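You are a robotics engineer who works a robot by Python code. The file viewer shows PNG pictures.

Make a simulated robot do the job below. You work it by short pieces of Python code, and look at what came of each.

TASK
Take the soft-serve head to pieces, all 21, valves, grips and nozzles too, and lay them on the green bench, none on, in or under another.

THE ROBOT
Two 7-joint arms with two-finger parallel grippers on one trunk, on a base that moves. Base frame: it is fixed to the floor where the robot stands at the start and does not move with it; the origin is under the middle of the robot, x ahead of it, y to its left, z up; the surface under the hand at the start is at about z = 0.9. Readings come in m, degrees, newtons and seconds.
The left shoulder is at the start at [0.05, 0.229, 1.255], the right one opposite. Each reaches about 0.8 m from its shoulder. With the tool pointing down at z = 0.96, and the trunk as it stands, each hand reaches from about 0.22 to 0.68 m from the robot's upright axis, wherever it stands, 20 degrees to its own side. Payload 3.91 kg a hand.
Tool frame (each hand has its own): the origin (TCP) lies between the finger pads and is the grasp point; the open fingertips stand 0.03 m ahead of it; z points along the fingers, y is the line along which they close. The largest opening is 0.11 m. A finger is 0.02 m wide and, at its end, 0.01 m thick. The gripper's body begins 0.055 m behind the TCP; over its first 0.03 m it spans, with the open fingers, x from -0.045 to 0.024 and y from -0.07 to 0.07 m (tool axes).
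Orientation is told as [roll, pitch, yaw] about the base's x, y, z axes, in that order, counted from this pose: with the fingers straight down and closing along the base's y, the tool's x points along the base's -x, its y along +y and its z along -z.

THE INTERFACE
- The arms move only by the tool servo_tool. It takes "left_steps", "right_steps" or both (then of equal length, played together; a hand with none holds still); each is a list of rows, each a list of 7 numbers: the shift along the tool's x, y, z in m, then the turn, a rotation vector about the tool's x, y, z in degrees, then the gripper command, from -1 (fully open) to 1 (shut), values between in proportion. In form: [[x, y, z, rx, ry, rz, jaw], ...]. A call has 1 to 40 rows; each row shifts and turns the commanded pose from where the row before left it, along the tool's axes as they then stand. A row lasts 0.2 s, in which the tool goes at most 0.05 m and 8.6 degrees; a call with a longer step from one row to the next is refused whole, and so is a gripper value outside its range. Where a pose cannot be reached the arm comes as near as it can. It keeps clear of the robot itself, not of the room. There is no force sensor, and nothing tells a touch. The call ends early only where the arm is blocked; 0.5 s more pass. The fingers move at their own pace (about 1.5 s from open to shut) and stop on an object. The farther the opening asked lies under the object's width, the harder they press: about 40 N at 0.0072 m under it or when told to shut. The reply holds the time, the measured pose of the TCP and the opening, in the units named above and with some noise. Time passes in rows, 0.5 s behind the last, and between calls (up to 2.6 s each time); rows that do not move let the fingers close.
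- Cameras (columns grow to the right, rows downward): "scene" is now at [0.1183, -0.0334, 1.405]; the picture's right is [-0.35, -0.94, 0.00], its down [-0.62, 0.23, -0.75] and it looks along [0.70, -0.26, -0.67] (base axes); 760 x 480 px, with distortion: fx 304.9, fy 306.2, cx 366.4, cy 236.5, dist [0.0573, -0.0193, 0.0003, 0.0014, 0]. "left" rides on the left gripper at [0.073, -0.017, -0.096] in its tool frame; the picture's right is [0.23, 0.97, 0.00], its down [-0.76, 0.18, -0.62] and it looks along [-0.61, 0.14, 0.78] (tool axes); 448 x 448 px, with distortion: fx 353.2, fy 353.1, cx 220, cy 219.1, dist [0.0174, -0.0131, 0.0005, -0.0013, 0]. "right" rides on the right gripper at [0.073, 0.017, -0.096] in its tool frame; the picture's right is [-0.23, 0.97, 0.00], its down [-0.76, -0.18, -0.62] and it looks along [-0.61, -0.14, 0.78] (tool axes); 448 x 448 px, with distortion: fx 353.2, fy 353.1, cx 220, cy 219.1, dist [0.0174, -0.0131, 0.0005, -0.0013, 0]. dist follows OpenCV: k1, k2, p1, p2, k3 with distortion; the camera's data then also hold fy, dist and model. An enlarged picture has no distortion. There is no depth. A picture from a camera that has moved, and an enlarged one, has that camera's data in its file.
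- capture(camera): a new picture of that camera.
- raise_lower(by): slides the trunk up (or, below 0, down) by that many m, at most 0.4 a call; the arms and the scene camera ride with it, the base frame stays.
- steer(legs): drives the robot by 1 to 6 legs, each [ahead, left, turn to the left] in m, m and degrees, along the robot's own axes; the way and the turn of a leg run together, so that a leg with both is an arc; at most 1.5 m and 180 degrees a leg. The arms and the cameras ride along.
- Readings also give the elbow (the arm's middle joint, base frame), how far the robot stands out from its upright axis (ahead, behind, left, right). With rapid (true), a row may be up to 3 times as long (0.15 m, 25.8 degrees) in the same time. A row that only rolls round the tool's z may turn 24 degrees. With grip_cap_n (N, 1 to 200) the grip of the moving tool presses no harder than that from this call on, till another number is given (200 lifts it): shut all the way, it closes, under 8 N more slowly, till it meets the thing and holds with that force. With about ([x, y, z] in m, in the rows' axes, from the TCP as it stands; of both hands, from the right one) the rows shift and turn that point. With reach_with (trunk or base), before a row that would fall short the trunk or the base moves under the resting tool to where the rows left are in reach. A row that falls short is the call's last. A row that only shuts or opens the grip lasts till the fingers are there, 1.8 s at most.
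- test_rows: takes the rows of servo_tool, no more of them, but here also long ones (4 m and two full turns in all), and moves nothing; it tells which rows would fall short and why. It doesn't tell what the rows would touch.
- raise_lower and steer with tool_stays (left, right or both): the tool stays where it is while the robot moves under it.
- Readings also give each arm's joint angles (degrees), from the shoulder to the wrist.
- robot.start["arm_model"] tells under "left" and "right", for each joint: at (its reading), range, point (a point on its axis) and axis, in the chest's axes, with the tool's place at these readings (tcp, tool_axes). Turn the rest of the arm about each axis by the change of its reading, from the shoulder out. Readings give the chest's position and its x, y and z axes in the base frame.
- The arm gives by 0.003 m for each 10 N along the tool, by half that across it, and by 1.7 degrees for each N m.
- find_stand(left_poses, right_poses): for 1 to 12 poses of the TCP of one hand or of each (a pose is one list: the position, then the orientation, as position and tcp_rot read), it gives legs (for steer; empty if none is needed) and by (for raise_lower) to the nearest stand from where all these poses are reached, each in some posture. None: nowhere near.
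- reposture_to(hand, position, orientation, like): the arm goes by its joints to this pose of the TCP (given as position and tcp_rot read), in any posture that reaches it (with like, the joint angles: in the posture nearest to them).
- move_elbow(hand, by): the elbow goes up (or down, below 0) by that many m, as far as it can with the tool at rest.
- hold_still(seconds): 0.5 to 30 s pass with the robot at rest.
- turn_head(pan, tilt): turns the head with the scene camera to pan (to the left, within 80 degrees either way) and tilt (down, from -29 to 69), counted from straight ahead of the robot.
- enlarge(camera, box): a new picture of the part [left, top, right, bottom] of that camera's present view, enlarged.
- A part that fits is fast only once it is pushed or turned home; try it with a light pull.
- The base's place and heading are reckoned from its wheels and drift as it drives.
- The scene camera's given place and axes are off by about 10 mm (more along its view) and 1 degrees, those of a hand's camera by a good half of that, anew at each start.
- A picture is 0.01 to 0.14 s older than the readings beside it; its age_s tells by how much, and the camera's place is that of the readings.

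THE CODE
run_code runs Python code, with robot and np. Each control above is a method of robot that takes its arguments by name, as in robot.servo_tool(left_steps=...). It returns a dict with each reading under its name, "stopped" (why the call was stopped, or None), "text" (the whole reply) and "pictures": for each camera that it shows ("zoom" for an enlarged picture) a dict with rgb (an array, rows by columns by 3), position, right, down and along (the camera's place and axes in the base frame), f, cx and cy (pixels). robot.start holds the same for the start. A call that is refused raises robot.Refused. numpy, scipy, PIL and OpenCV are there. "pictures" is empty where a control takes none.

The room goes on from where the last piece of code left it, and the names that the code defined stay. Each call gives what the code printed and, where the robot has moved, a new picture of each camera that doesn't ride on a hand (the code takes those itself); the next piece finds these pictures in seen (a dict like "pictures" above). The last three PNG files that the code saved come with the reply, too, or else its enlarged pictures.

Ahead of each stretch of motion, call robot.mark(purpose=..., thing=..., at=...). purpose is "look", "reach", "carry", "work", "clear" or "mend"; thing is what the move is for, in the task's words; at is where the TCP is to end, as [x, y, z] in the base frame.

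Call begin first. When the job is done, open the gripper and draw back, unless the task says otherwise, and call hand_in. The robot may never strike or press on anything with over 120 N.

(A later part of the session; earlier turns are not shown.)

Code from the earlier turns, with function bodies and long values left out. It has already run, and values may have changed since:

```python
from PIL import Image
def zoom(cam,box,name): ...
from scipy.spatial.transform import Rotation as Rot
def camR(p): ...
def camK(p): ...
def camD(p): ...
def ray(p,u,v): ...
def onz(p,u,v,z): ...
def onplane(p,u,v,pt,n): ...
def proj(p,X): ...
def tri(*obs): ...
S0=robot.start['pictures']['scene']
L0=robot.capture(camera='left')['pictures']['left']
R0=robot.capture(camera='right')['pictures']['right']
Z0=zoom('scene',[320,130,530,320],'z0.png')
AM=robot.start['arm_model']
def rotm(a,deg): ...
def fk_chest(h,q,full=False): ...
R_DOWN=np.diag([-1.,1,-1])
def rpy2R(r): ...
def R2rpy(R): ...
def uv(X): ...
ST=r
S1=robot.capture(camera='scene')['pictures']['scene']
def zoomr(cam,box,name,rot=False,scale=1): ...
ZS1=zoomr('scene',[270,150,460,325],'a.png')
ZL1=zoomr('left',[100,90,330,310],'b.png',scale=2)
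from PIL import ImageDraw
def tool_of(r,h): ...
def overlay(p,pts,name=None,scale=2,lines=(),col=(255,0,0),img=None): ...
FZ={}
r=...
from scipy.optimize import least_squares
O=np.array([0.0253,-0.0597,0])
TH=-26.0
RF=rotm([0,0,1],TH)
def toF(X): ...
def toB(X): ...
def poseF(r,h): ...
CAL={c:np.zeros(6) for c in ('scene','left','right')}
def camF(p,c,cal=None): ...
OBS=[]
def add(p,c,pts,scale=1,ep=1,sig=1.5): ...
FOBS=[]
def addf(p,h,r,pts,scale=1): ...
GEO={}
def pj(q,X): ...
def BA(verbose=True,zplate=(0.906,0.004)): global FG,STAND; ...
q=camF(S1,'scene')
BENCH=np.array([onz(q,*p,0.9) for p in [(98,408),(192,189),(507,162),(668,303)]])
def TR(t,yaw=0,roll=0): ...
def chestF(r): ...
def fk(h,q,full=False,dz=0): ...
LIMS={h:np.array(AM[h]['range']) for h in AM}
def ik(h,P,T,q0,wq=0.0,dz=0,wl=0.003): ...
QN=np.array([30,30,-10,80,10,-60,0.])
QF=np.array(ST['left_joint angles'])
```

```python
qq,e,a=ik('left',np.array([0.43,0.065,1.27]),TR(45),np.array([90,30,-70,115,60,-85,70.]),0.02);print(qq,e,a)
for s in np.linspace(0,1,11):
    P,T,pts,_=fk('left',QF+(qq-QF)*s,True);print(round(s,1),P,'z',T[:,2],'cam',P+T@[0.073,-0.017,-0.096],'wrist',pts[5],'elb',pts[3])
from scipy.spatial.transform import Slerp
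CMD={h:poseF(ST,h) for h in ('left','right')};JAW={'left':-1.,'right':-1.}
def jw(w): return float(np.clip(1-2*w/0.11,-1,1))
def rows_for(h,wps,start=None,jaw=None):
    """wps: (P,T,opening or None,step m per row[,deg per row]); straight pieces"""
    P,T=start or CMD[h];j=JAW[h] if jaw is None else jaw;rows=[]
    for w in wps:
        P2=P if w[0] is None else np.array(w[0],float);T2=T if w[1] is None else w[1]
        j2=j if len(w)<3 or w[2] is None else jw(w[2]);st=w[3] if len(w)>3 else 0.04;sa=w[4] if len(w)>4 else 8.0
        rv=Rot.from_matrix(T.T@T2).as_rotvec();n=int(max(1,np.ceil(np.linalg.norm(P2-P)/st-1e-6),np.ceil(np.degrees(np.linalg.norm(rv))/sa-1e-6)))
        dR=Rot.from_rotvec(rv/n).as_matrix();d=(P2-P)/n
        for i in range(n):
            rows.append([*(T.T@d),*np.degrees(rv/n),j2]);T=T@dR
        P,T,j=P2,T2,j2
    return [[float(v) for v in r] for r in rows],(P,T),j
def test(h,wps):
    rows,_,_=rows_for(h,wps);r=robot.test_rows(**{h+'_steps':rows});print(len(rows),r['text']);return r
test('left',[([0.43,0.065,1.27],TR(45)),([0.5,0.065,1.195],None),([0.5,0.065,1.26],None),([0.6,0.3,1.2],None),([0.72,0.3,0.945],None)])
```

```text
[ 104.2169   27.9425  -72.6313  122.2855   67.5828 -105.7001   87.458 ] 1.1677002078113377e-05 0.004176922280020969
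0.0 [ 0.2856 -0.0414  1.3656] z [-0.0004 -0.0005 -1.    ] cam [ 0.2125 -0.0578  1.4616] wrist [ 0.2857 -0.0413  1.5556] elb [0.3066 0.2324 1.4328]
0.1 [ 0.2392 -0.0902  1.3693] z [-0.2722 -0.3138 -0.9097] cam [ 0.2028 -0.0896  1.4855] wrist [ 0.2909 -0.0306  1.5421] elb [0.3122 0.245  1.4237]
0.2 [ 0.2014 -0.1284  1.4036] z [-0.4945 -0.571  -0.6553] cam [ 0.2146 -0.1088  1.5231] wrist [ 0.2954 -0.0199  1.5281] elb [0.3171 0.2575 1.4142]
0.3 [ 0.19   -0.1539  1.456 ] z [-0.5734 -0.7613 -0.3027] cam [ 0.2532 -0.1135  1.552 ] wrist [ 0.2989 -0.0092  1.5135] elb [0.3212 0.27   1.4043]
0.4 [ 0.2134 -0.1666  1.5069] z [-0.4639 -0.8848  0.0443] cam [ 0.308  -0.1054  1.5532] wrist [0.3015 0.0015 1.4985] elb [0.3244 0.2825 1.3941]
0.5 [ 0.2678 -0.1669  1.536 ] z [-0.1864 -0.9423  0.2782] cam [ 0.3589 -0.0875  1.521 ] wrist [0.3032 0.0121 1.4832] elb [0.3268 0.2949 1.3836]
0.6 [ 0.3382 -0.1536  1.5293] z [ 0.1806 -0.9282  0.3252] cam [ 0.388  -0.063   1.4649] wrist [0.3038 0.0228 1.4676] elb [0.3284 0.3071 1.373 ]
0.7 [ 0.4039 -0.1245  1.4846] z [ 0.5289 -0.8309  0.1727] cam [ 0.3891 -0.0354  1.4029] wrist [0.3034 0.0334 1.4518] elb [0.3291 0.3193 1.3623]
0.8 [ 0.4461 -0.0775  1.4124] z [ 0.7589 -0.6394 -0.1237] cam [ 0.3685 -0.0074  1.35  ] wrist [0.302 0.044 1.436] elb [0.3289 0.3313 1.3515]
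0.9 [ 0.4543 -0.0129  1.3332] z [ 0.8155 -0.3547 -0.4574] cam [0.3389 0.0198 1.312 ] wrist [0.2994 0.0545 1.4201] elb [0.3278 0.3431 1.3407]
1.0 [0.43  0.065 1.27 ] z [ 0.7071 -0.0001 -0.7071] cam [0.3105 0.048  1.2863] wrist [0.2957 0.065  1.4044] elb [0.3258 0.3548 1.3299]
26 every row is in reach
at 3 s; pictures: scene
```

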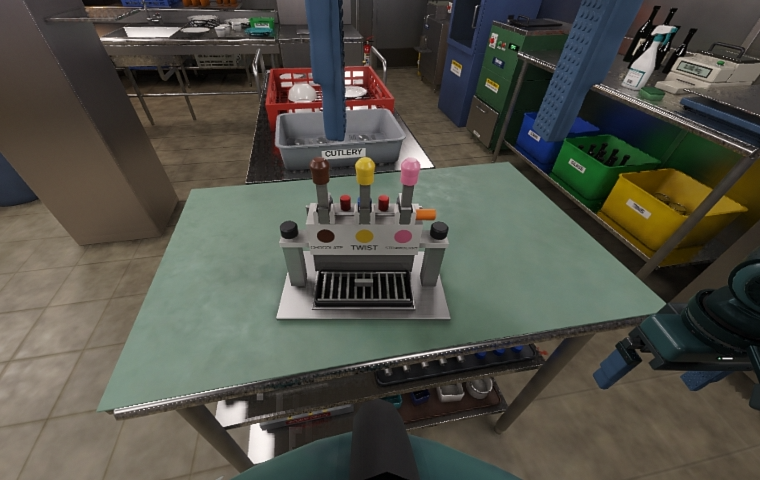

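```python
LOG=[]
def status(r,hs=('left','right')):
    for h in hs:
        P,T=poseF(r,h);Pc,Tc=CMD[h]
        print(h,'P',P,'err mm',np.round((P-Pc)*1000,1),'rot err',np.round(np.degrees(Rot.from_matrix(T@Tc.T).as_rotvec()),1),'w',r[h+'_width'],'q',r[h+'_joint angles'],'elb',np.round(toF(r[h+'_elbow']),2))
def mark(purpose,thing,at): robot.mark(purpose=purpose,thing=thing,at=[float(v) for v in np.round(toB(at),3)])
def play(h,rows,quiet=False,**kw):
    global ST
    P,T=CMD[h]
    for i in range(0,len(rows),40):
        r=robot.servo_tool(**{h+'_steps':rows[i:i+40]},**kw);ST=r;LOG.append(r['text'])
        for w in rows[i:i+40]: P=P+T@np.array(w[:3]);T=T@Rot.from_rotvec(np.radians(w[3:6])).as_matrix();JAW[h]=w[6]
        CMD[h]=(P,T)
        if r['stopped']: print('STOPPED',r['text']);CMD[h]=poseF(r,h);raise RuntimeError('stopped')
    if not quiet: print('t',r['t'],end=' ');status(r,(h,))
    return r
def go(h,wps,quiet=False,**kw):
    rows,_,_=rows_for(h,wps);return play(h,rows,quiet,**kw)
def grip(h,w,**kw): return play(h,[[0,0,0,0,0,0,jw(w)]],**kw)
def snap(h,name=None,box=None,rot=True,scale=2,gain=1.0):
    p=robot.capture(camera=h)['pictures'][h] if box is None else robot.enlarge(camera=h,box=box)['pictures']['zoom']
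    im=Image.fromarray(np.clip(p['rgb']*gain,0,255).astype(np.uint8))
    if scale!=1: im=im.resize((int(im.width*scale),int(im.height*scale)),Image.LANCZOS)
    if rot: im=im.rotate(180)
    im.save(name or h+'.png');p['r']=ST;return p
mark('reach','chocolate grip',[0.496,0.066,1.2])
r=go('left',[([0.44,0.066,1.245],TR(45),0.05)])
print(r['text'],r['pictures'].keys())
L2=snap('left')
```

```text
t 5.0 left P [0.4394 0.066  1.2446] err mm [-0.6  0.  -0.4] rot err [ 0.  -0.   0.1] w 0.0503 q [122.5, 30.0, -96.5, 123.2, -106.1, 85.7, -85.2] elb [0.29 0.37 1.41]
t: 5.0
left_position: [0.4492, -0.193, 1.2446]
left_tcp_rot: [0.0, -45.0, -25.9]
left_width: 0.0503
left_joint angles: [122.5, 30.0, -96.5, 123.2, -106.1, 85.7, -85.2]
left_elbow: [0.446, 0.1433, 1.4059]
right_position: [0.1289, -0.5411, 1.0]
right_tcp_rot: [0.0, 0.0, -26.4]
right_width: 0.11
right_joint angles: [-16.6, 71.5, 12.9, 126.9, 73.0, -97.0, 31.0]
right_elbow: [-0.1687, -0.5462, 1.1585]
left joints allow a turn about the tool's z of: [90.0, -270.0]
trunk travel left (down, up): [-0.475, 0.028]
robot x, y, heading: [0.0252, -0.0567, -26.6]
stands out: [0.467, 0.295, 0.426, 0.595]
chest position: [0.0253, -0.0595, 1.255]
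chest axes: [[0.895, -0.4461, 0.0001], [0.4461, 0.895, 0.0], [-0.0001, 0.0001, 1.0]]
head pan, tilt: [-0.1, 41.9] dict_keys([])
at 5 s; pictures: scene, left.png
```

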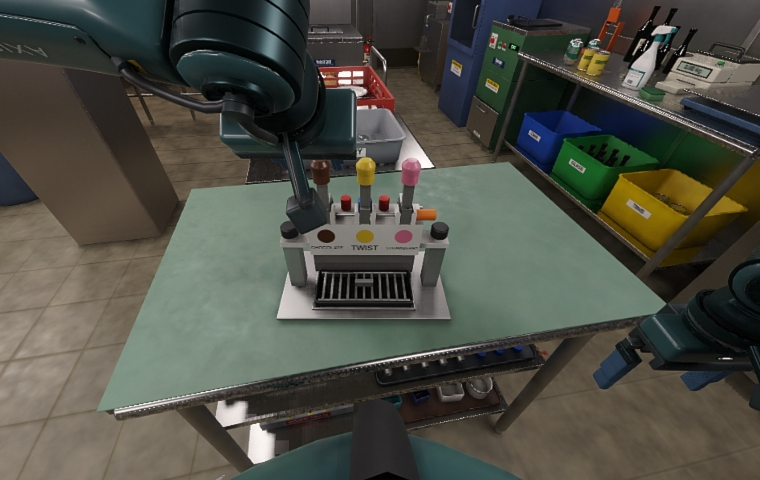

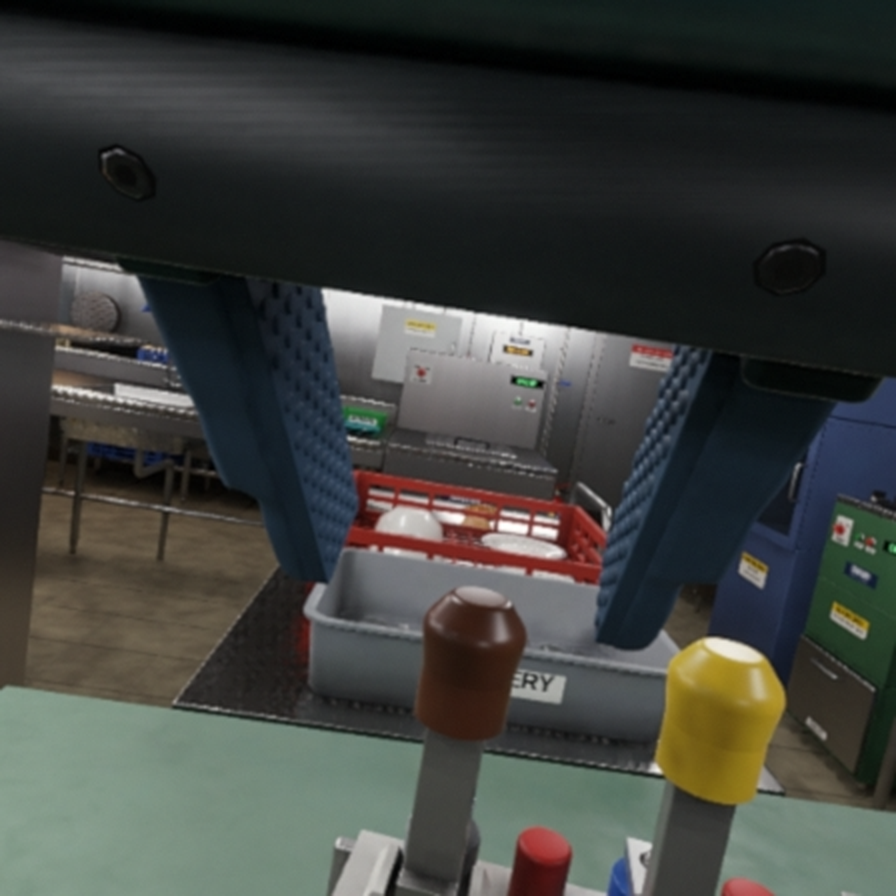

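```python
def unrot(pts,n=895): return {k:(n-u,n-v) for k,(u,v) in pts.items()}
add(L2,'left',unrot(dict(grip_L=(479,596),grip_M=(731,650),plug_L=(544,838))),scale=2,sig=0.8)
addf(L2,'left',ST,unrot({(1,1):(328,583),(-1,1):(360,505),(1,-1):(597,641),(-1,-1):(603,560)}),2)
BA()
q=camF(L2,'left')
def atx(q,u,v,x,n=895,s=2): return onplane(q,(n-u+.5)/s-.5,(n-v+.5)/s-.5,[x,0,0],np.array([1.,0,0]))
gx=GEO['grip'][0]
for nm,px in dict(bulbL=(424,628),bulbR=(526,641),botL=(416,708),botR=(506,722),levL=(423,760),levR=(478,768),plugL=(515,850),plugR=(571,858)).items(): print(nm,atx(q,*px,gx if 'plug' not in nm else GEO['plug'][0]))
```

```text
scene [ -2.9327   1.5137 -12.2663] [ 0.0157  0.3318 -0.5495]
left [4.3445 4.4589 2.6974] [ 0.4767 -0.8636 -0.2296]
right [6.038  1.8077 4.2482] [-0.0924  0.1568 -0.5961]
stand y,yaw -0.0001409010077928497 0.03946524090747757 sd 0.00045003380526405354 drift [0.0004 0.0002 0.0016] finger [0.0098 0.0018 0.0291]
disc [0.4937 0.0646 1.0724] sd [0.0023 0.0005 0.0021]
earT [0.512  0.1503 1.0408] sd [0.0029 0.0011 0.0028]
grip [0.5046 0.0649 1.2049] sd [0.0013 0.0004 0.0011]
headB [0.4811 0.0919 1.0409] sd [0.0052 0.0013 0.005 ]
headT [0.4949 0.0941 1.0973] sd [0.0025 0.0007 0.0022]
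nut [0.5263 0.1331 1.0663] sd [0.0029 0.0009 0.0025]
plateF [0.4418 0.1631 0.9116] sd [0.0021 0.0006 0.0025]
plug [0.5355 0.0324 1.121 ] sd [0.0026 0.0004 0.0019]
rim [0.4584 0.0989 0.9191] sd [0.0019 0.0005 0.002 ]
rms 0.5461568297841852
big left nut_L 0 [-0.462   2.0939]
bulbL [0.5046 0.0777 1.1928]
bulbR [0.5046 0.0504 1.1954]
botL [0.5046 0.0762 1.17  ]
botR [0.5046 0.0515 1.1721]
levL [0.5046 0.0718 1.1558]
levR [0.5046 0.0566 1.1574]
plugL [0.5355 0.0407 1.115 ]
plugR [0.5355 0.0232 1.1172]
at 5 s; pictures: none, as the robot has not moved
```

```python
go('left',[([0.4945,0.0643,1.203],None,0.05,0.025)])
grip('left',0)
mark('work','chocolate grip',[0.4945,0.0643,1.24])
go('left',[([0.4945,0.0643,1.211],None,None,0.004)])
L3=snap('left')
```

```text
t 6.0 left P [0.4933 0.0649 1.2039] err mm [-1.2  0.6  0.9] rot err [-0. -0.  0.] w 0.0503 q [115.8, 28.7, -101.7, 115.9, -114.6, 79.8, -88.3] elb [0.31 0.36 1.37]
t 6.7 left P [0.4931 0.065  1.2039] err mm [-1.4  0.7  0.9] rot err [ 0.  -0.   0.1] w 0.0259 q [115.8, 28.7, -101.7, 115.9, -114.6, 79.8, -88.3] elb [0.31 0.36 1.37]
t 7.6 left P [0.4946 0.065  1.2124] err mm [0.1 0.7 1.4] rot err [ 0.  -0.   0.1] w 0.0258 q [116.6, 28.5, -100.8, 115.3, -113.3, 80.3, -89.2] elb [0.31 0.36 1.38]
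at 8 s; pictures: scene, left.png
```

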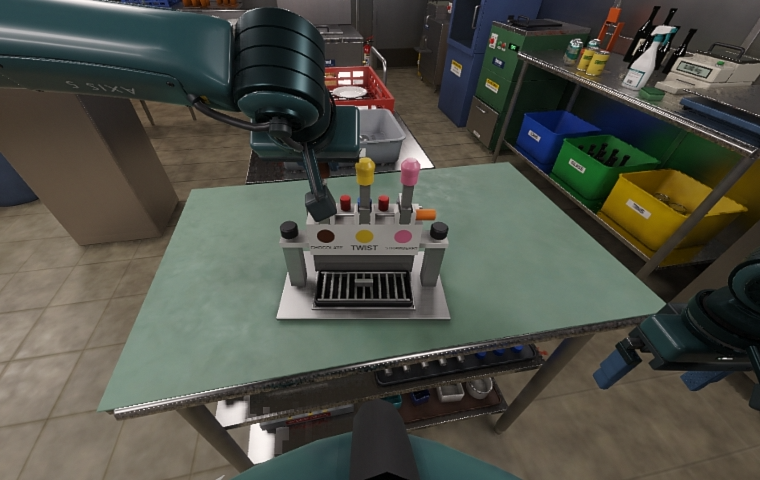

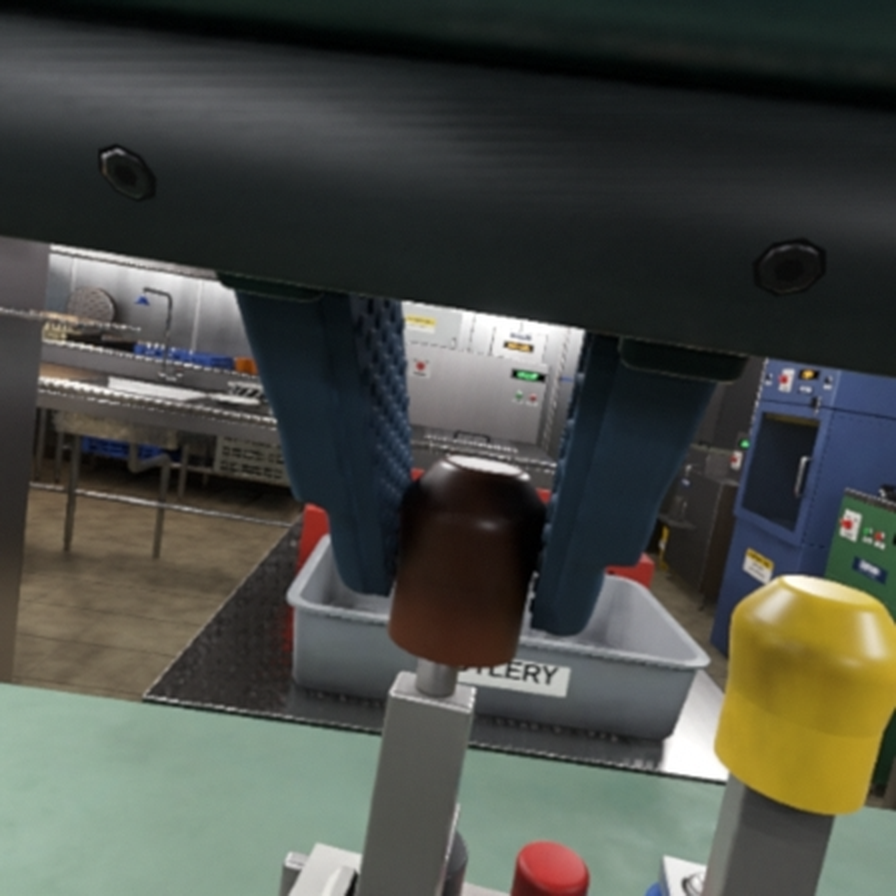

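```python
add(L3,'left',unrot(dict(grip_M=(816,587),plug_L=(553,858))),scale=2,sig=0.8)
add(L2,'left',unrot(dict(benchRL_X=(4,686))),scale=2,sig=1)
add(S1,'scene',dict(benchRL_X=(192,189),benchFL_X=(98,408)),sig=1)
add(S0,'scene',dict(benchRL_X=(251,174),benchFL_X=(186,354)),sig=1,ep=0)
add(L0,'left',dict(benchFL_X=(314,153)),sig=1,ep=0)
GEO['benchRL']=BENCH[1].copy();GEO['benchFL']=BENCH[0].copy()
go('left',[([0.4945,0.0643,1.245],None,None,0.015)])
L4=snap('left','a.png')
mark('carry','chocolate grip',[0.73,0.37,0.94])
wp=[([0.53,0.16,1.24],TR(45,3)),([0.64,0.31,1.12],TR(45,8)),([0.72,0.37,1.01],TR(45,10)),([0.73,0.37,0.975],None,None,0.02)]
test('left',wp+[([0.73,0.37,0.935],None)])
```

```text
t 8.5 left P [0.4918 0.0638 1.2446] err mm [-2.7 -0.5 -0.4] rot err [-0.   0.1  0. ] w 0.0258 q [119.5, 28.6, -98.0, 113.1, -108.8, 81.9, -92.8] elb [0.3  0.36 1.39]
16 every row is in reach
at 9 s; pictures: scene, a.png
```

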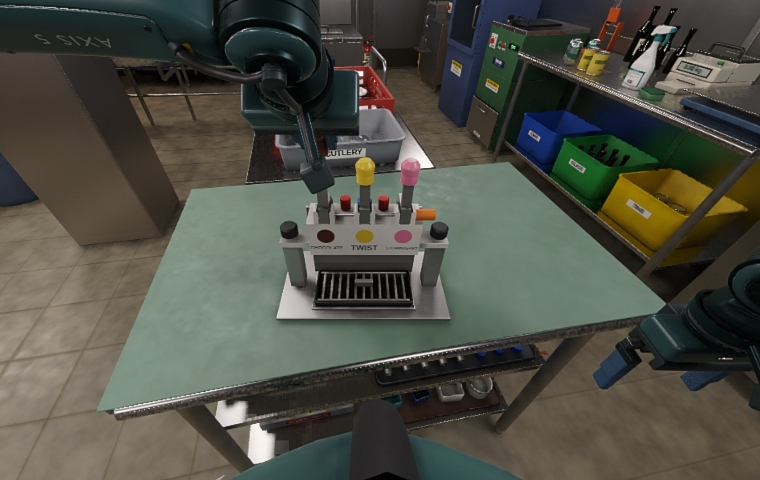

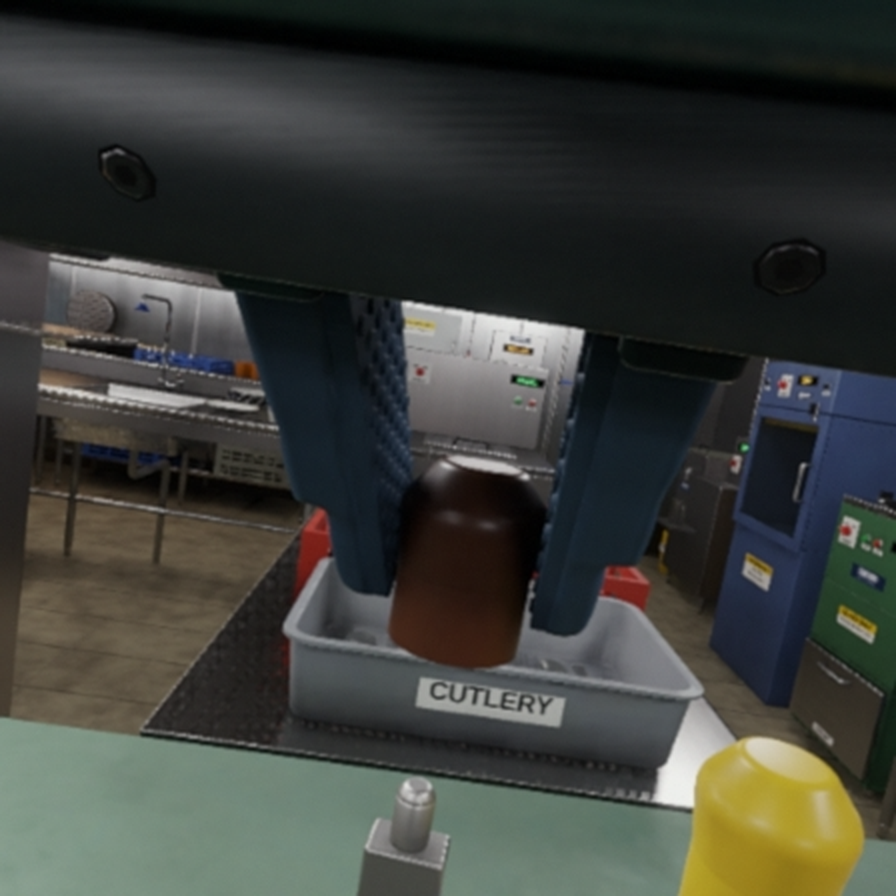

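```python
add(L4,'left',unrot(dict(grip_M=(782,760))),scale=2,sig=0.8)
print('fk',fk('left',ST['left_joint angles'])[0])
go('left',wp)
print('fk',fk('left',ST['left_joint angles'])[0])
L5=snap('left','a.png')
```

```text
fk [0.4921 0.0629 1.2458]
t 12.0 left P [0.7309 0.3708 0.9759] err mm [0.9 0.8 0.9] rot err [ 0.   0.2 -0. ] w 0.0258 q [82.4, 33.9, -108.6, 46.0, -109.2, 30.2, -137.2] elb [0.32 0.38 1.21]
fk [0.7301 0.3698 0.9759]
at 12 s; pictures: scene, a.png
```

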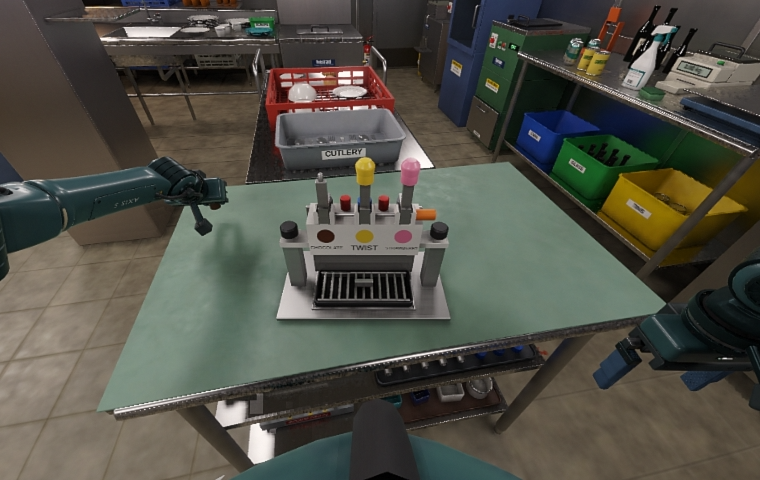

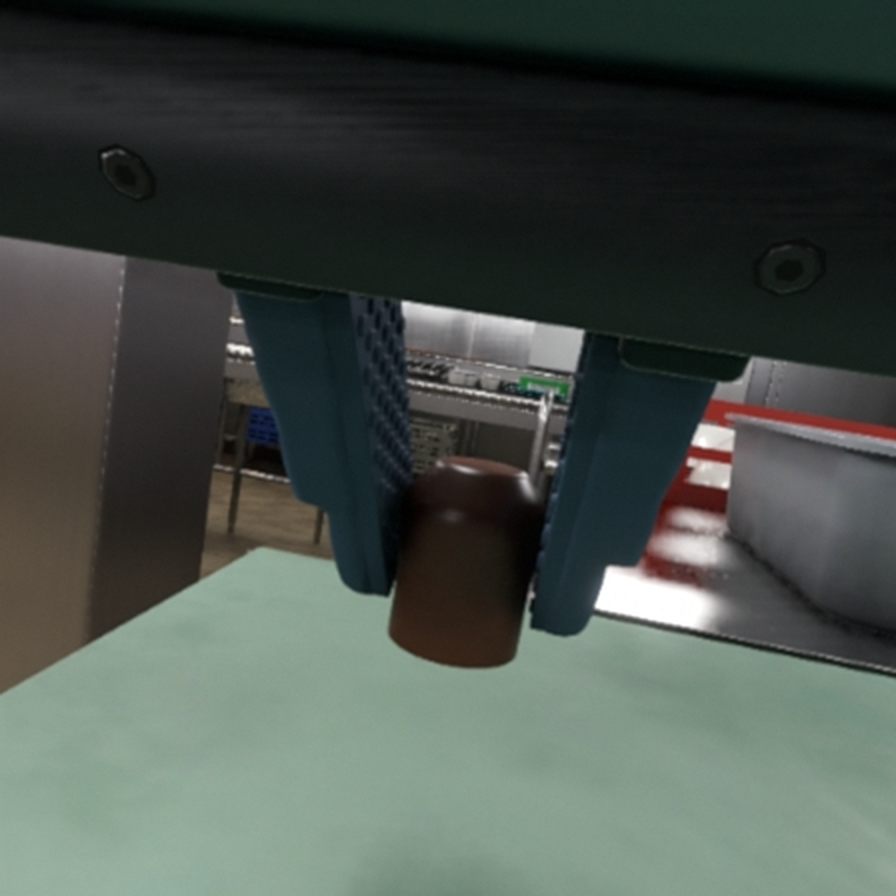

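```python
add(L5,'left',unrot(dict(benchRL_X=(261,546))),scale=2,sig=0.8)
BA(zplate=(0.908,0.01))
P,T=poseF(ST,'left');q=camF(L5,'left')
c=P+np.array([0.0105*np.cos(np.radians(10)),0.0105*np.sin(np.radians(10)),0])
for z in (-0.034,-0.036,-0.038):
    ring=np.array([c+[0.0125*np.cos(a),0.0125*np.sin(a),z] for a in np.linspace(0,2*np.pi,60)])
    uvs=895-((proj(q,ring)+.5)*2-.5);print(z,uvs[:,0].min(),uvs[:,0].max(),uvs[:,1].max())
```

```text
scene [ -3.5587  -0.9518 -11.6813] [-0.2296  0.3506 -0.5798]
left [4.1443 5.1938 2.1499] [ 0.5008 -0.8078 -0.182 ]
right [5.9282 2.6181 3.7117] [-0.0272  0.1972 -0.6071]
stand y,yaw 0.00030710337263763654 0.017846734447373374 sd 0.0004059608469386916 drift [ 0.0004 -0.0015  0.0049] finger [0.0098 0.0016 0.028 ]
benchFL [0.2956 0.3926 0.909 ] sd [0.0031 0.0053 0.008 ]
benchRL [0.8858 0.5044 0.9004] sd [0.0071 0.0043 0.0029]
disc [0.4947 0.0647 1.0719] sd [0.0022 0.0005 0.0021]
earT [0.5128 0.1505 1.0403] sd [0.0029 0.0012 0.0028]
grip [0.5069 0.065  1.2041] sd [0.0011 0.0004 0.0011]
headB [0.4822 0.0921 1.0402] sd [0.005  0.0013 0.0049]
headT [0.496  0.0942 1.0969] sd [0.0025 0.0007 0.0023]
nut [0.5271 0.1332 1.0659] sd [0.0028 0.001  0.0025]
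plateF [0.4415 0.1631 0.9125] sd [0.002  0.0006 0.0025]
plug [0.5371 0.0325 1.1198] sd [0.0023 0.0003 0.0017]
rim [0.4584 0.099  0.9193] sd [0.0018 0.0005 0.0019]
rms 0.7098886196268454
big left nut_L 0 [-0.201   2.0254]
big left grip_M 1 [ 3.8027 -0.3109]
big left grip_M 1 [-4.0489 -0.1989]
-0.034 380.0136117557605 510.4614354911782 678.6942839794204
-0.036 378.40061991945686 508.62427100924936 689.4768480479318
-0.038 376.79376992299854 506.79458412681464 700.2164776482523
at 12 s; pictures: none, as the robot has not moved
```

```python
go('left',[([0.73,0.37,0.945],None,None,0.015),([0.73,0.37,0.936],None,None,0.005)])
L6=snap('left','a.png',box=[140,60,300,220])
L6f=robot.capture(camera='left')['pictures']['left']
```

```text
t 13.2 left P [0.7286 0.3706 0.9366] err mm [-1.4  0.6  0.6] rot err [-0.   0.2  0. ] w 0.0258 q [77.5, 30.7, -108.2, 39.9, -108.5, 26.1, -138.3] elb [0.33 0.37 1.19]
at 13 s; pictures: scene, a.png
```

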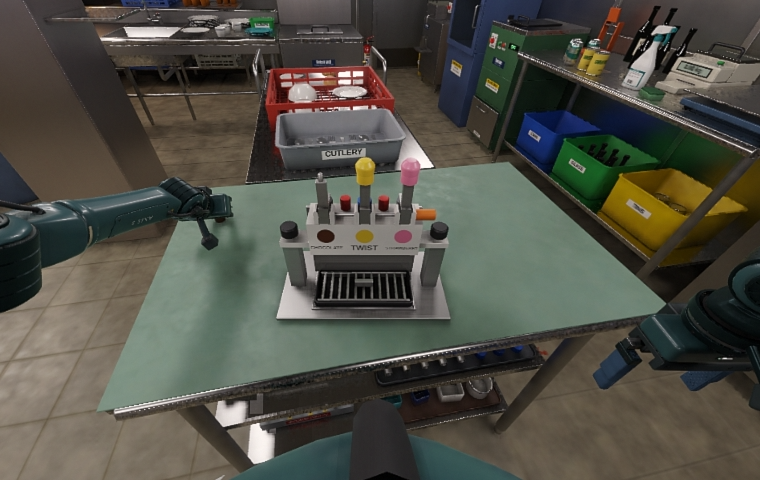

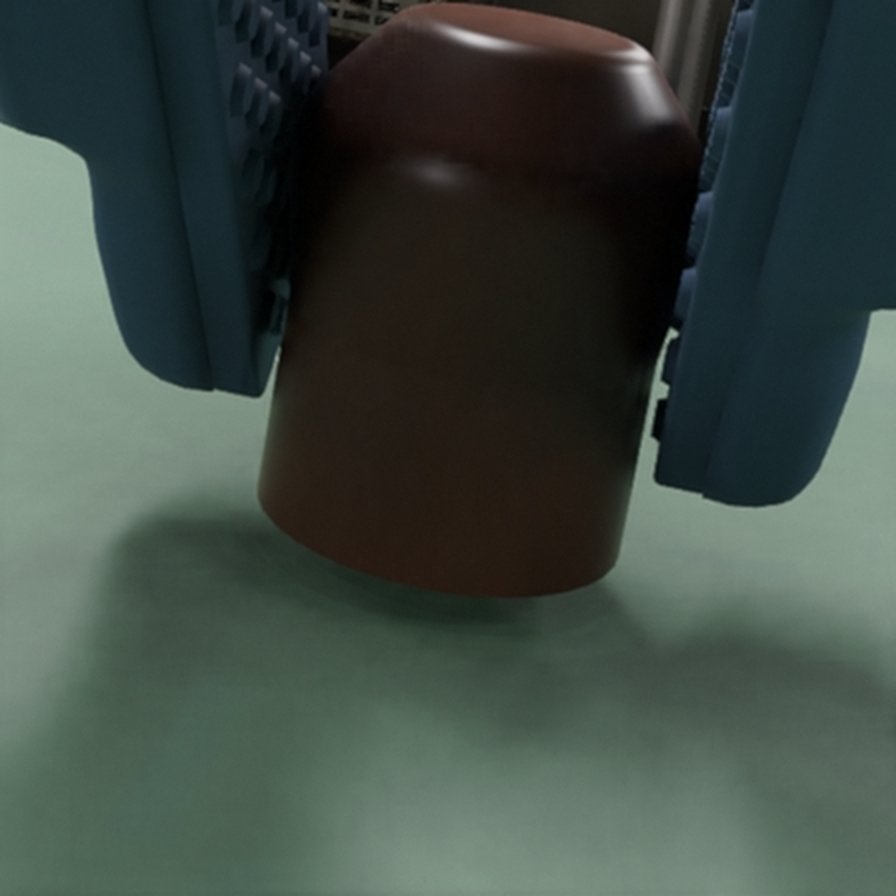

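```python
go('left',[([0.73,0.37,0.9322],None,None,0.004)])
L7=snap('left','a.png',box=[140,60,300,220])
```

```text
t 13.7 left P [0.7292 0.3702 0.9335] err mm [-0.8  0.2  1.3] rot err [-0.   0.2  0. ] w 0.0258 q [76.9, 30.3, -108.1, 39.0, -108.1, 25.6, -138.8] elb [0.32 0.37 1.18]
at 14 s; pictures: scene, a.png
```

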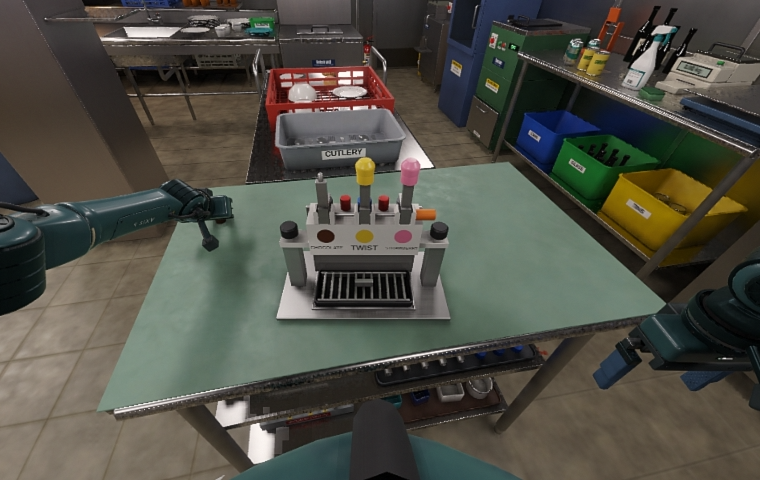

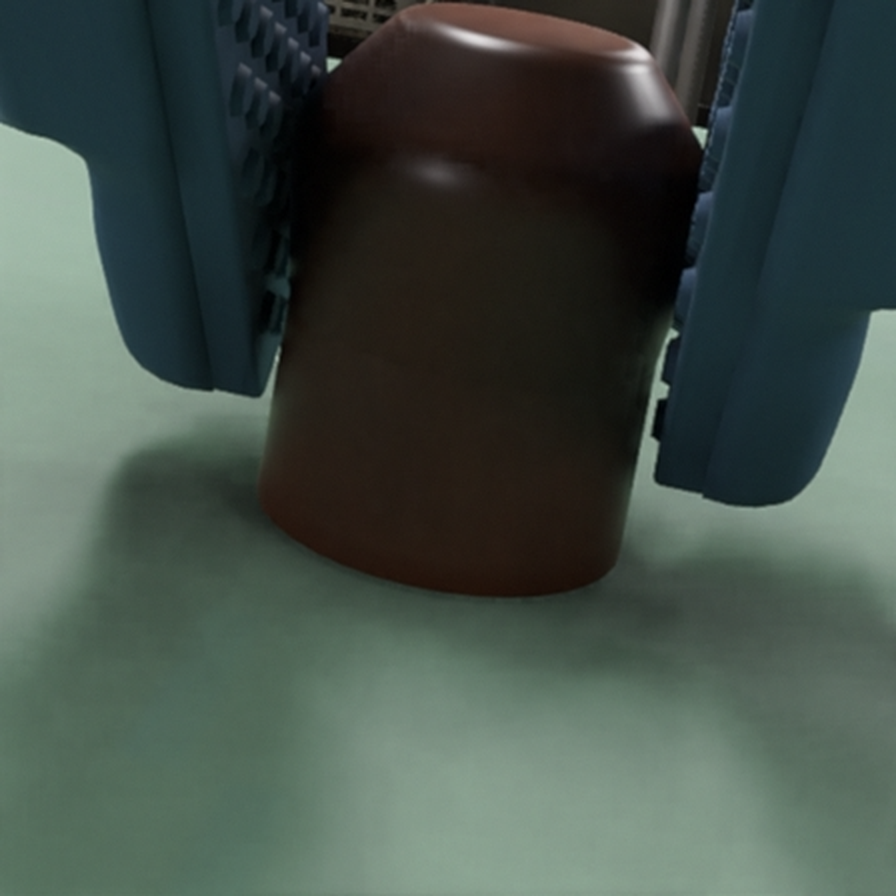

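```python
BZ=0.901
def back(h,d): P,T=CMD[h];return P-d*T[:,2]
mark('clear','chocolate grip',back('left',0.05))
grip('left',0.05,quiet=True)
go('left',[(back('left',0.05),None,None,0.025)],quiet=True)
mark('reach','yellow grip',[0.4955,0,1.203])
go('left',[([0.62,0.31,1.10],TR(45,8)),([0.50,0.17,1.24],TR(45,3)),([0.452,0.04,1.255],TR(45)),([0.462,0.0,1.237],None,None,0.03),([0.4955,-0.0003,1.203],None,None,0.02)])
snap('left','a.png')
grip('left',0)
mark('work','yellow grip',[0.4955,0,1.245])
go('left',[([0.4955,-0.0003,1.211],None,None,0.004),([0.4955,-0.0003,1.25],None,None,0.015)])
snap('left','b.png');
```

```text
t 19.8 left P [0.4978 0.0001 1.2025] err mm [ 2.3  0.4 -0.5] rot err [ 0.1 -0.2 -0.2] w 0.0501 q [115.4, 16.4, -100.8, 107.3, -113.2, 81.1, -85.2] elb [0.33 0.3  1.38]
t 20.5 left P [ 0.4979 -0.      1.2026] err mm [ 2.4  0.3 -0.4] rot err [ 0.1 -0.2 -0.2] w 0.0264 q [115.4, 16.4, -100.8, 107.3, -113.2, 81.1, -85.2] elb [0.33 0.3  1.38]
t 22.0 left P [ 0.4948 -0.0002  1.2513] err mm [-0.7  0.1  1.3] rot err [ 0.2 -0.2 -0.1] w 0.0259 q [119.3, 16.6, -96.8, 104.2, -107.6, 83.4, -90.2] elb [0.32 0.3  1.4 ]
at 22 s; pictures: scene, a.png, b.png
```

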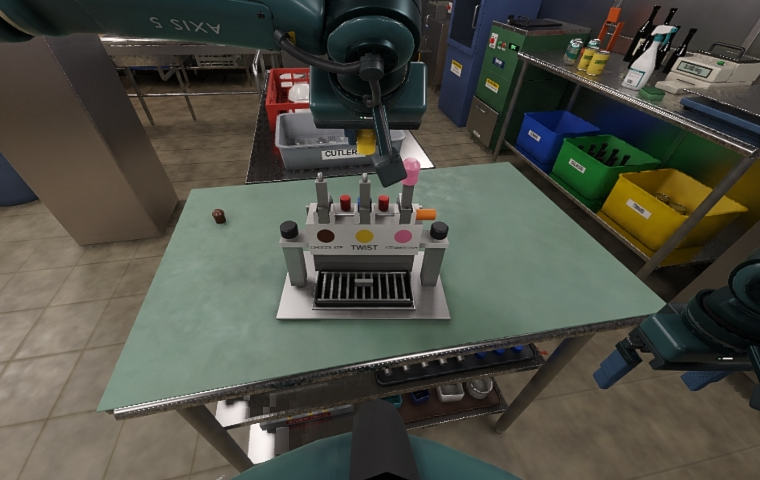

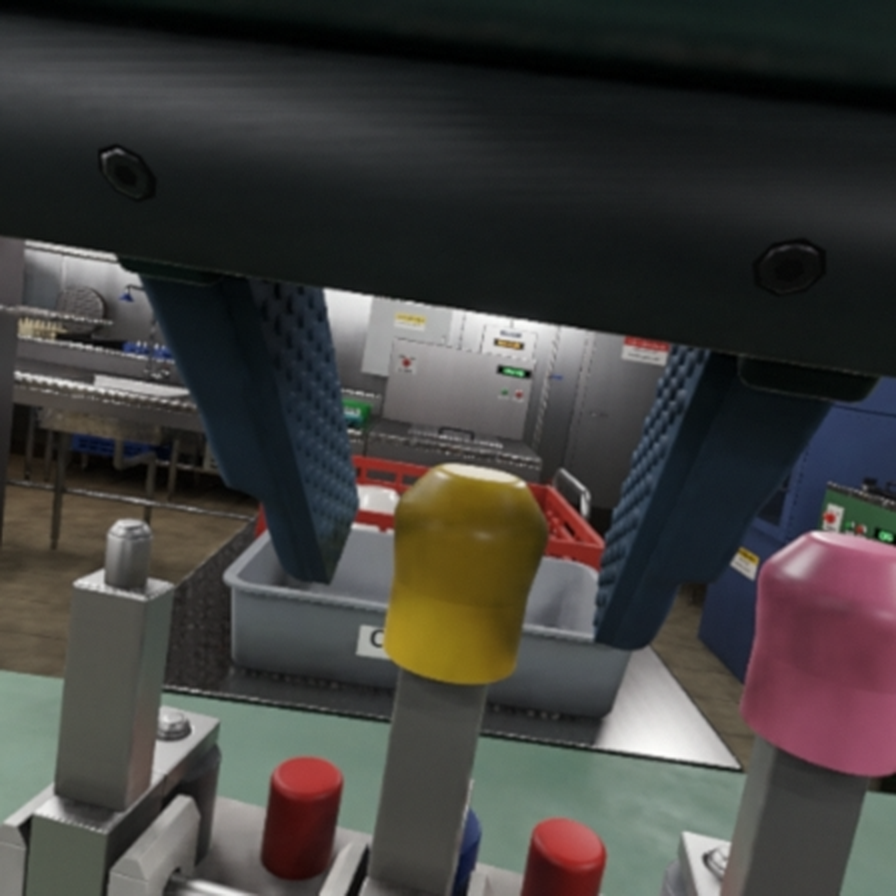

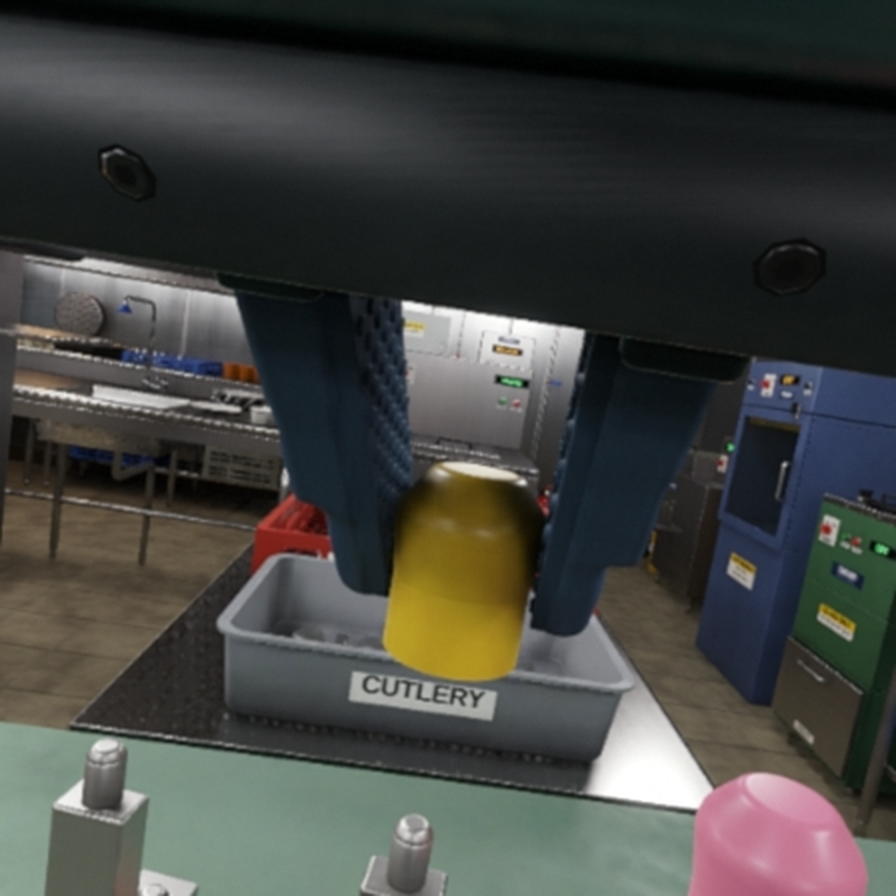

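```python
mark('carry','yellow grip',[0.737,0.305,0.933])
go('left',[([0.53,0.13,1.25],TR(45,2)),([0.64,0.27,1.14],TR(45,4)),([0.73,0.305,1.0],TR(45,5)),([0.737,0.305,0.948],None,None,0.025),([0.737,0.305,0.9328],None,None,0.006)])
snap('left','a.png',box=[140,60,300,220])
mark('clear','yellow grip',back('left',0.05))
grip('left',0.046,quiet=True)
go('left',[(back('left',0.05),None,None,0.025)],quiet=True)
mark('reach','pink grip',[0.495,-0.065,1.203])
go('left',[([0.62,0.28,1.11],TR(45,3),0.05),([0.50,0.14,1.245],TR(45,0)),([0.455,-0.025,1.255],TR(45)),([0.462,-0.065,1.237],None,None,0.03),([0.4945,-0.0652,1.203],None,None,0.02)])
L8=snap('left','b.png')
grip('left',0)
mark('work','pink grip',[0.4945,-0.0652,1.25])
go('left',[([0.4945,-0.0652,1.211],None,None,0.004),([0.4945,-0.0652,1.25],None,None,0.015)])
L9=snap('left','c.png');
```

```text
t 26.6 left P [0.7369 0.305  0.9327] err mm [-0.1 -0.  -0.1] rot err [-0.1 -0.1  0.1] w 0.0259 q [77.5, 26.1, -108.4, 41.5, -113.0, 26.5, -134.3] elb [0.33 0.35 1.19]
t 33.1 left P [ 0.4951 -0.0663  1.2026] err mm [ 0.6 -1.1 -0.4] rot err [0.1 0.1 0.1] w 0.05 q [114.3, 4.1, -99.5, 96.7, -111.9, 82.6, -83.8] elb [0.34 0.23 1.38]
t 33.8 left P [ 0.4936 -0.0652  1.2036] err mm [-0.9 -0.   0.6] rot err [0.1 0.1 0.1] w 0.0262 q [114.3, 4.3, -99.5, 96.9, -111.9, 82.6, -83.8] elb [0.34 0.23 1.38]
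t 35.2 left P [ 0.4927 -0.0644  1.2515] err mm [-1.8  0.8  1.5] rot err [-0.   0.2  0. ] w 0.0261 q [118.2, 4.8, -95.6, 94.0, -107.1, 84.9, -88.8] elb [0.33 0.24 1.4 ]
at 35 s; pictures: scene, a.png, b.png, c.png
```

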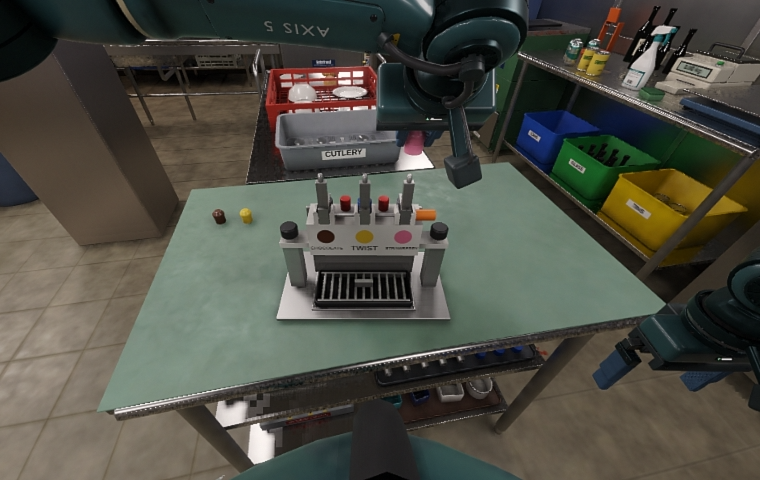

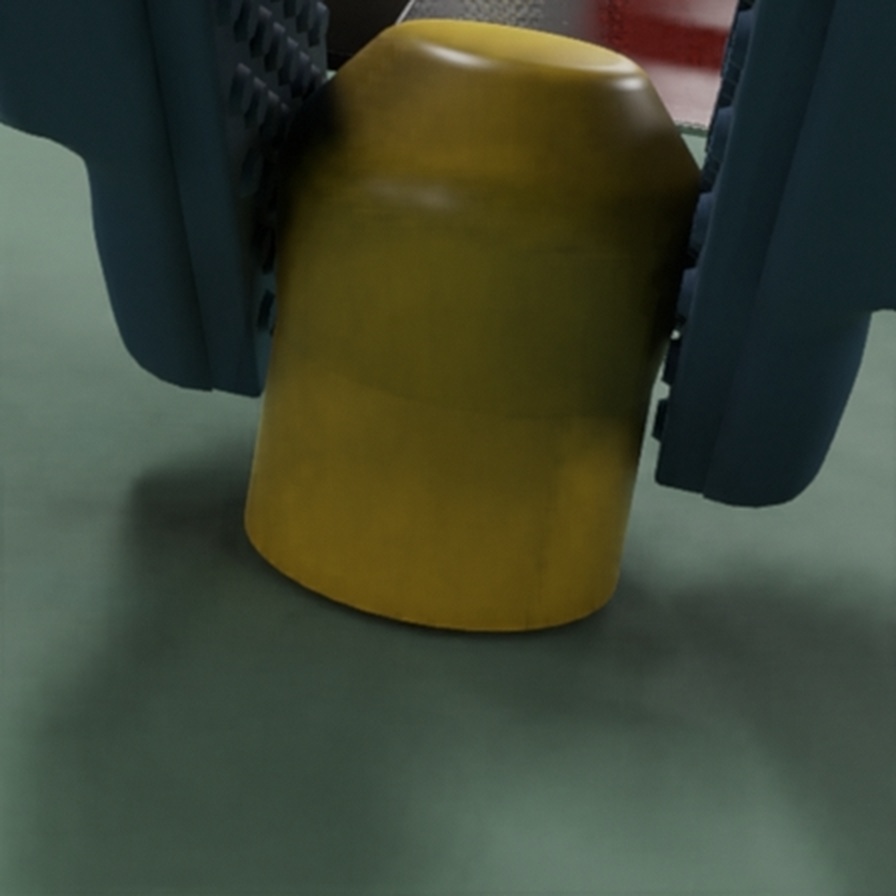

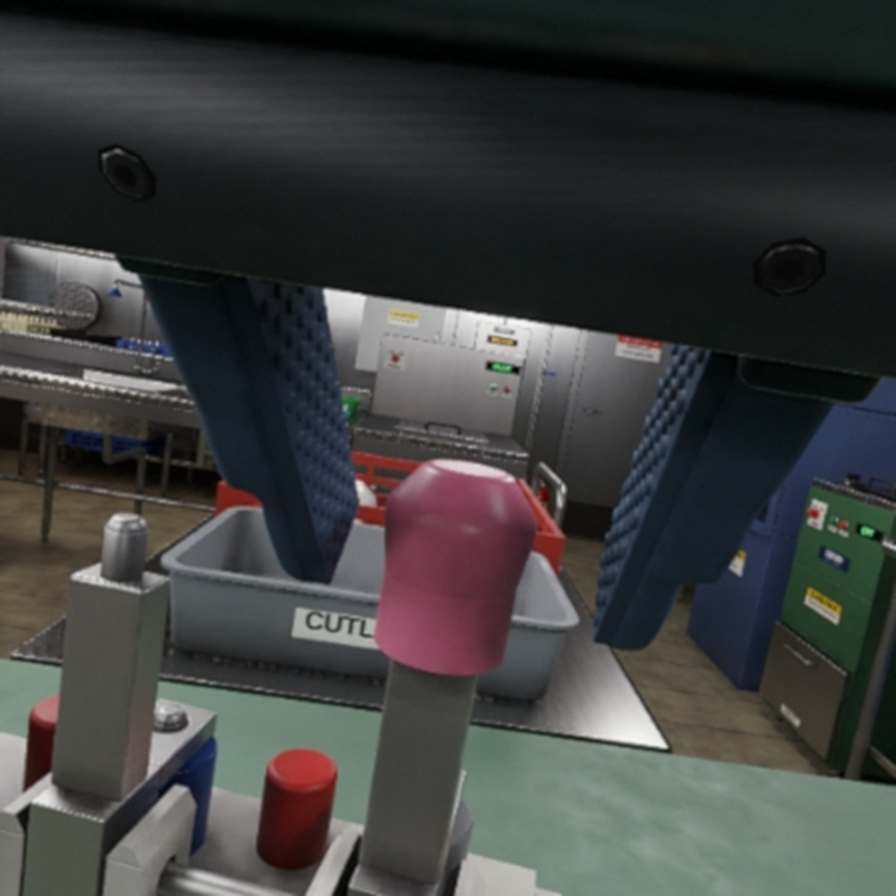

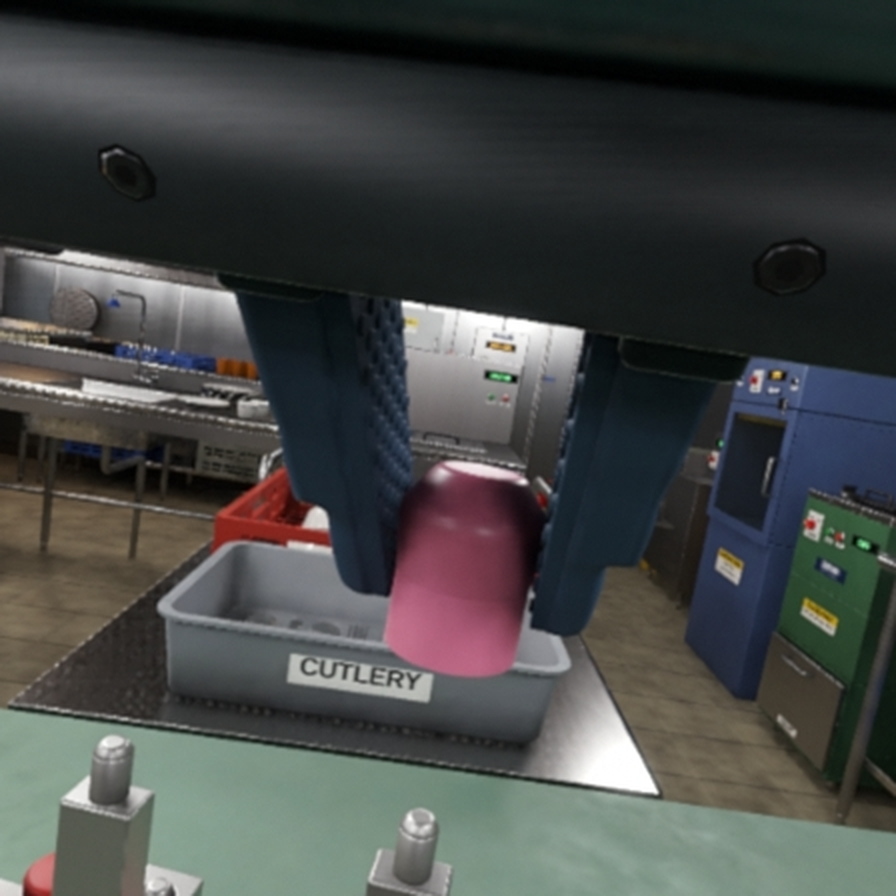

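```python
def go2(lw,rw,ldelay=0,rdelay=0,**kw):
    global ST
    rows={}
    for h,w,d in (('left',lw,ldelay),('right',rw,rdelay)):
        rows[h]=[[0.,0,0,0,0,0,JAW[h]]]*d+rows_for(h,w)[0]
    n=max(len(v) for v in rows.values())
    for h in rows: rows[h]+= [[0.,0,0,0,0,0,rows[h][-1][6]]]*(n-len(rows[h]))
    for i in range(0,n,40):
        r=robot.servo_tool(left_steps=rows['left'][i:i+40],right_steps=rows['right'][i:i+40],**kw);ST=r;LOG.append(r['text'])
        for h in rows:
            P,T=CMD[h]
            for w in rows[h][i:i+40]: P=P+T@np.array(w[:3]);T=T@Rot.from_rotvec(np.radians(w[3:6])).as_matrix();JAW[h]=w[6]
            CMD[h]=(P,T)
        if r['stopped']:
            print('STOPPED',r['text'])
            for h in rows: CMD[h]=poseF(r,h)
            raise RuntimeError('stopped')
    print('t',r['t']);status(r);return r
q=camF(ZS1,'scene')
print([onplane(q,*p,[0.507,0,0],np.array([1.,0,0])) for p in [(522,176),(574,176),(548,161),(548,191),(325,174)]])
rw=[([0.39,-0.33,1.10],TR(8,35),0.06),([0.49,-0.19,1.19],TR(15,80),0.045),([0.507,-0.135,1.19],TR(15,90),None,0.03)]
lw=[([0.52,0.08,1.255],TR(45,0)),([0.62,0.235,1.17],TR(45,0)),([0.733,0.243,1.0],TR(45,0)),([0.74,0.24,0.948],None,None,0.025),([0.74,0.24,0.9323],None,None,0.006)]
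test('right',rw+[([0.507,-0.11,1.137],None),([0.507,-0.31,1.137],None)]);test('left',lw);
```

```text
[array([ 0.507 , -0.084 ,  1.1085]), array([ 0.507 , -0.1147,  1.1086]), array([ 0.507 , -0.0977,  1.1195]), array([ 0.507 , -0.1009,  1.0972]), array([0.507 , 0.0318, 1.1093])]
20 every row is in reach
22 every row is in reach
at 35 s; pictures: scene
```

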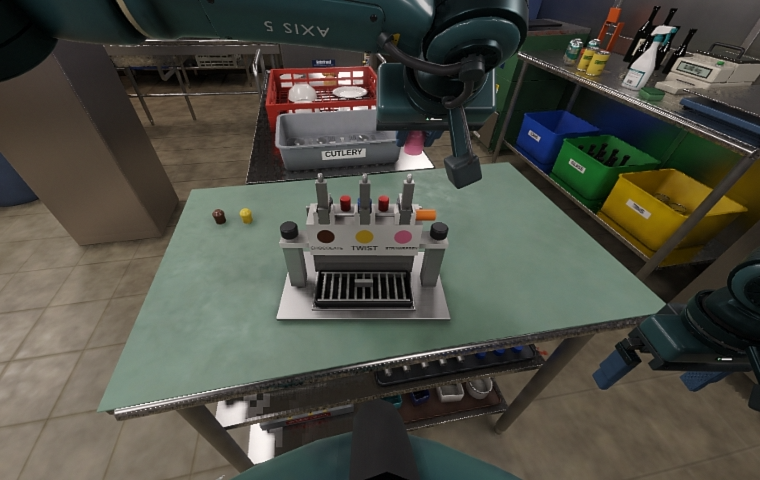

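```python
mark('carry','pink grip',[0.74,0.24,0.9323])
go2(lw,rw,rdelay=5)
snap('left','a.png',box=[140,60,300,220])
R2=snap('right','b.png',rot=True)
R2z=snap('right','c.png',box=[90,60,350,320])
```

```text
t 39.9
left P [0.7414 0.2399 0.9333] err mm [ 1.4 -0.1  1. ] rot err [ 0.1  0.1 -0. ] w 0.0261 q [77.2, 20.5, -108.0, 40.6, -113.5, 27.2, -135.2] elb [0.34 0.32 1.19]
right P [ 0.5073 -0.1368  1.1907] err mm [ 0.3 -1.8  0.7] rot err [ 0.1 -0.2 -0.1] w 0.0445 q [84.8, 32.0, -60.0, 85.5, 92.5, -104.7, -36.4] elb [ 0.32 -0.38  1.24]
at 40 s; pictures: scene, a.png, b.png, c.png
```

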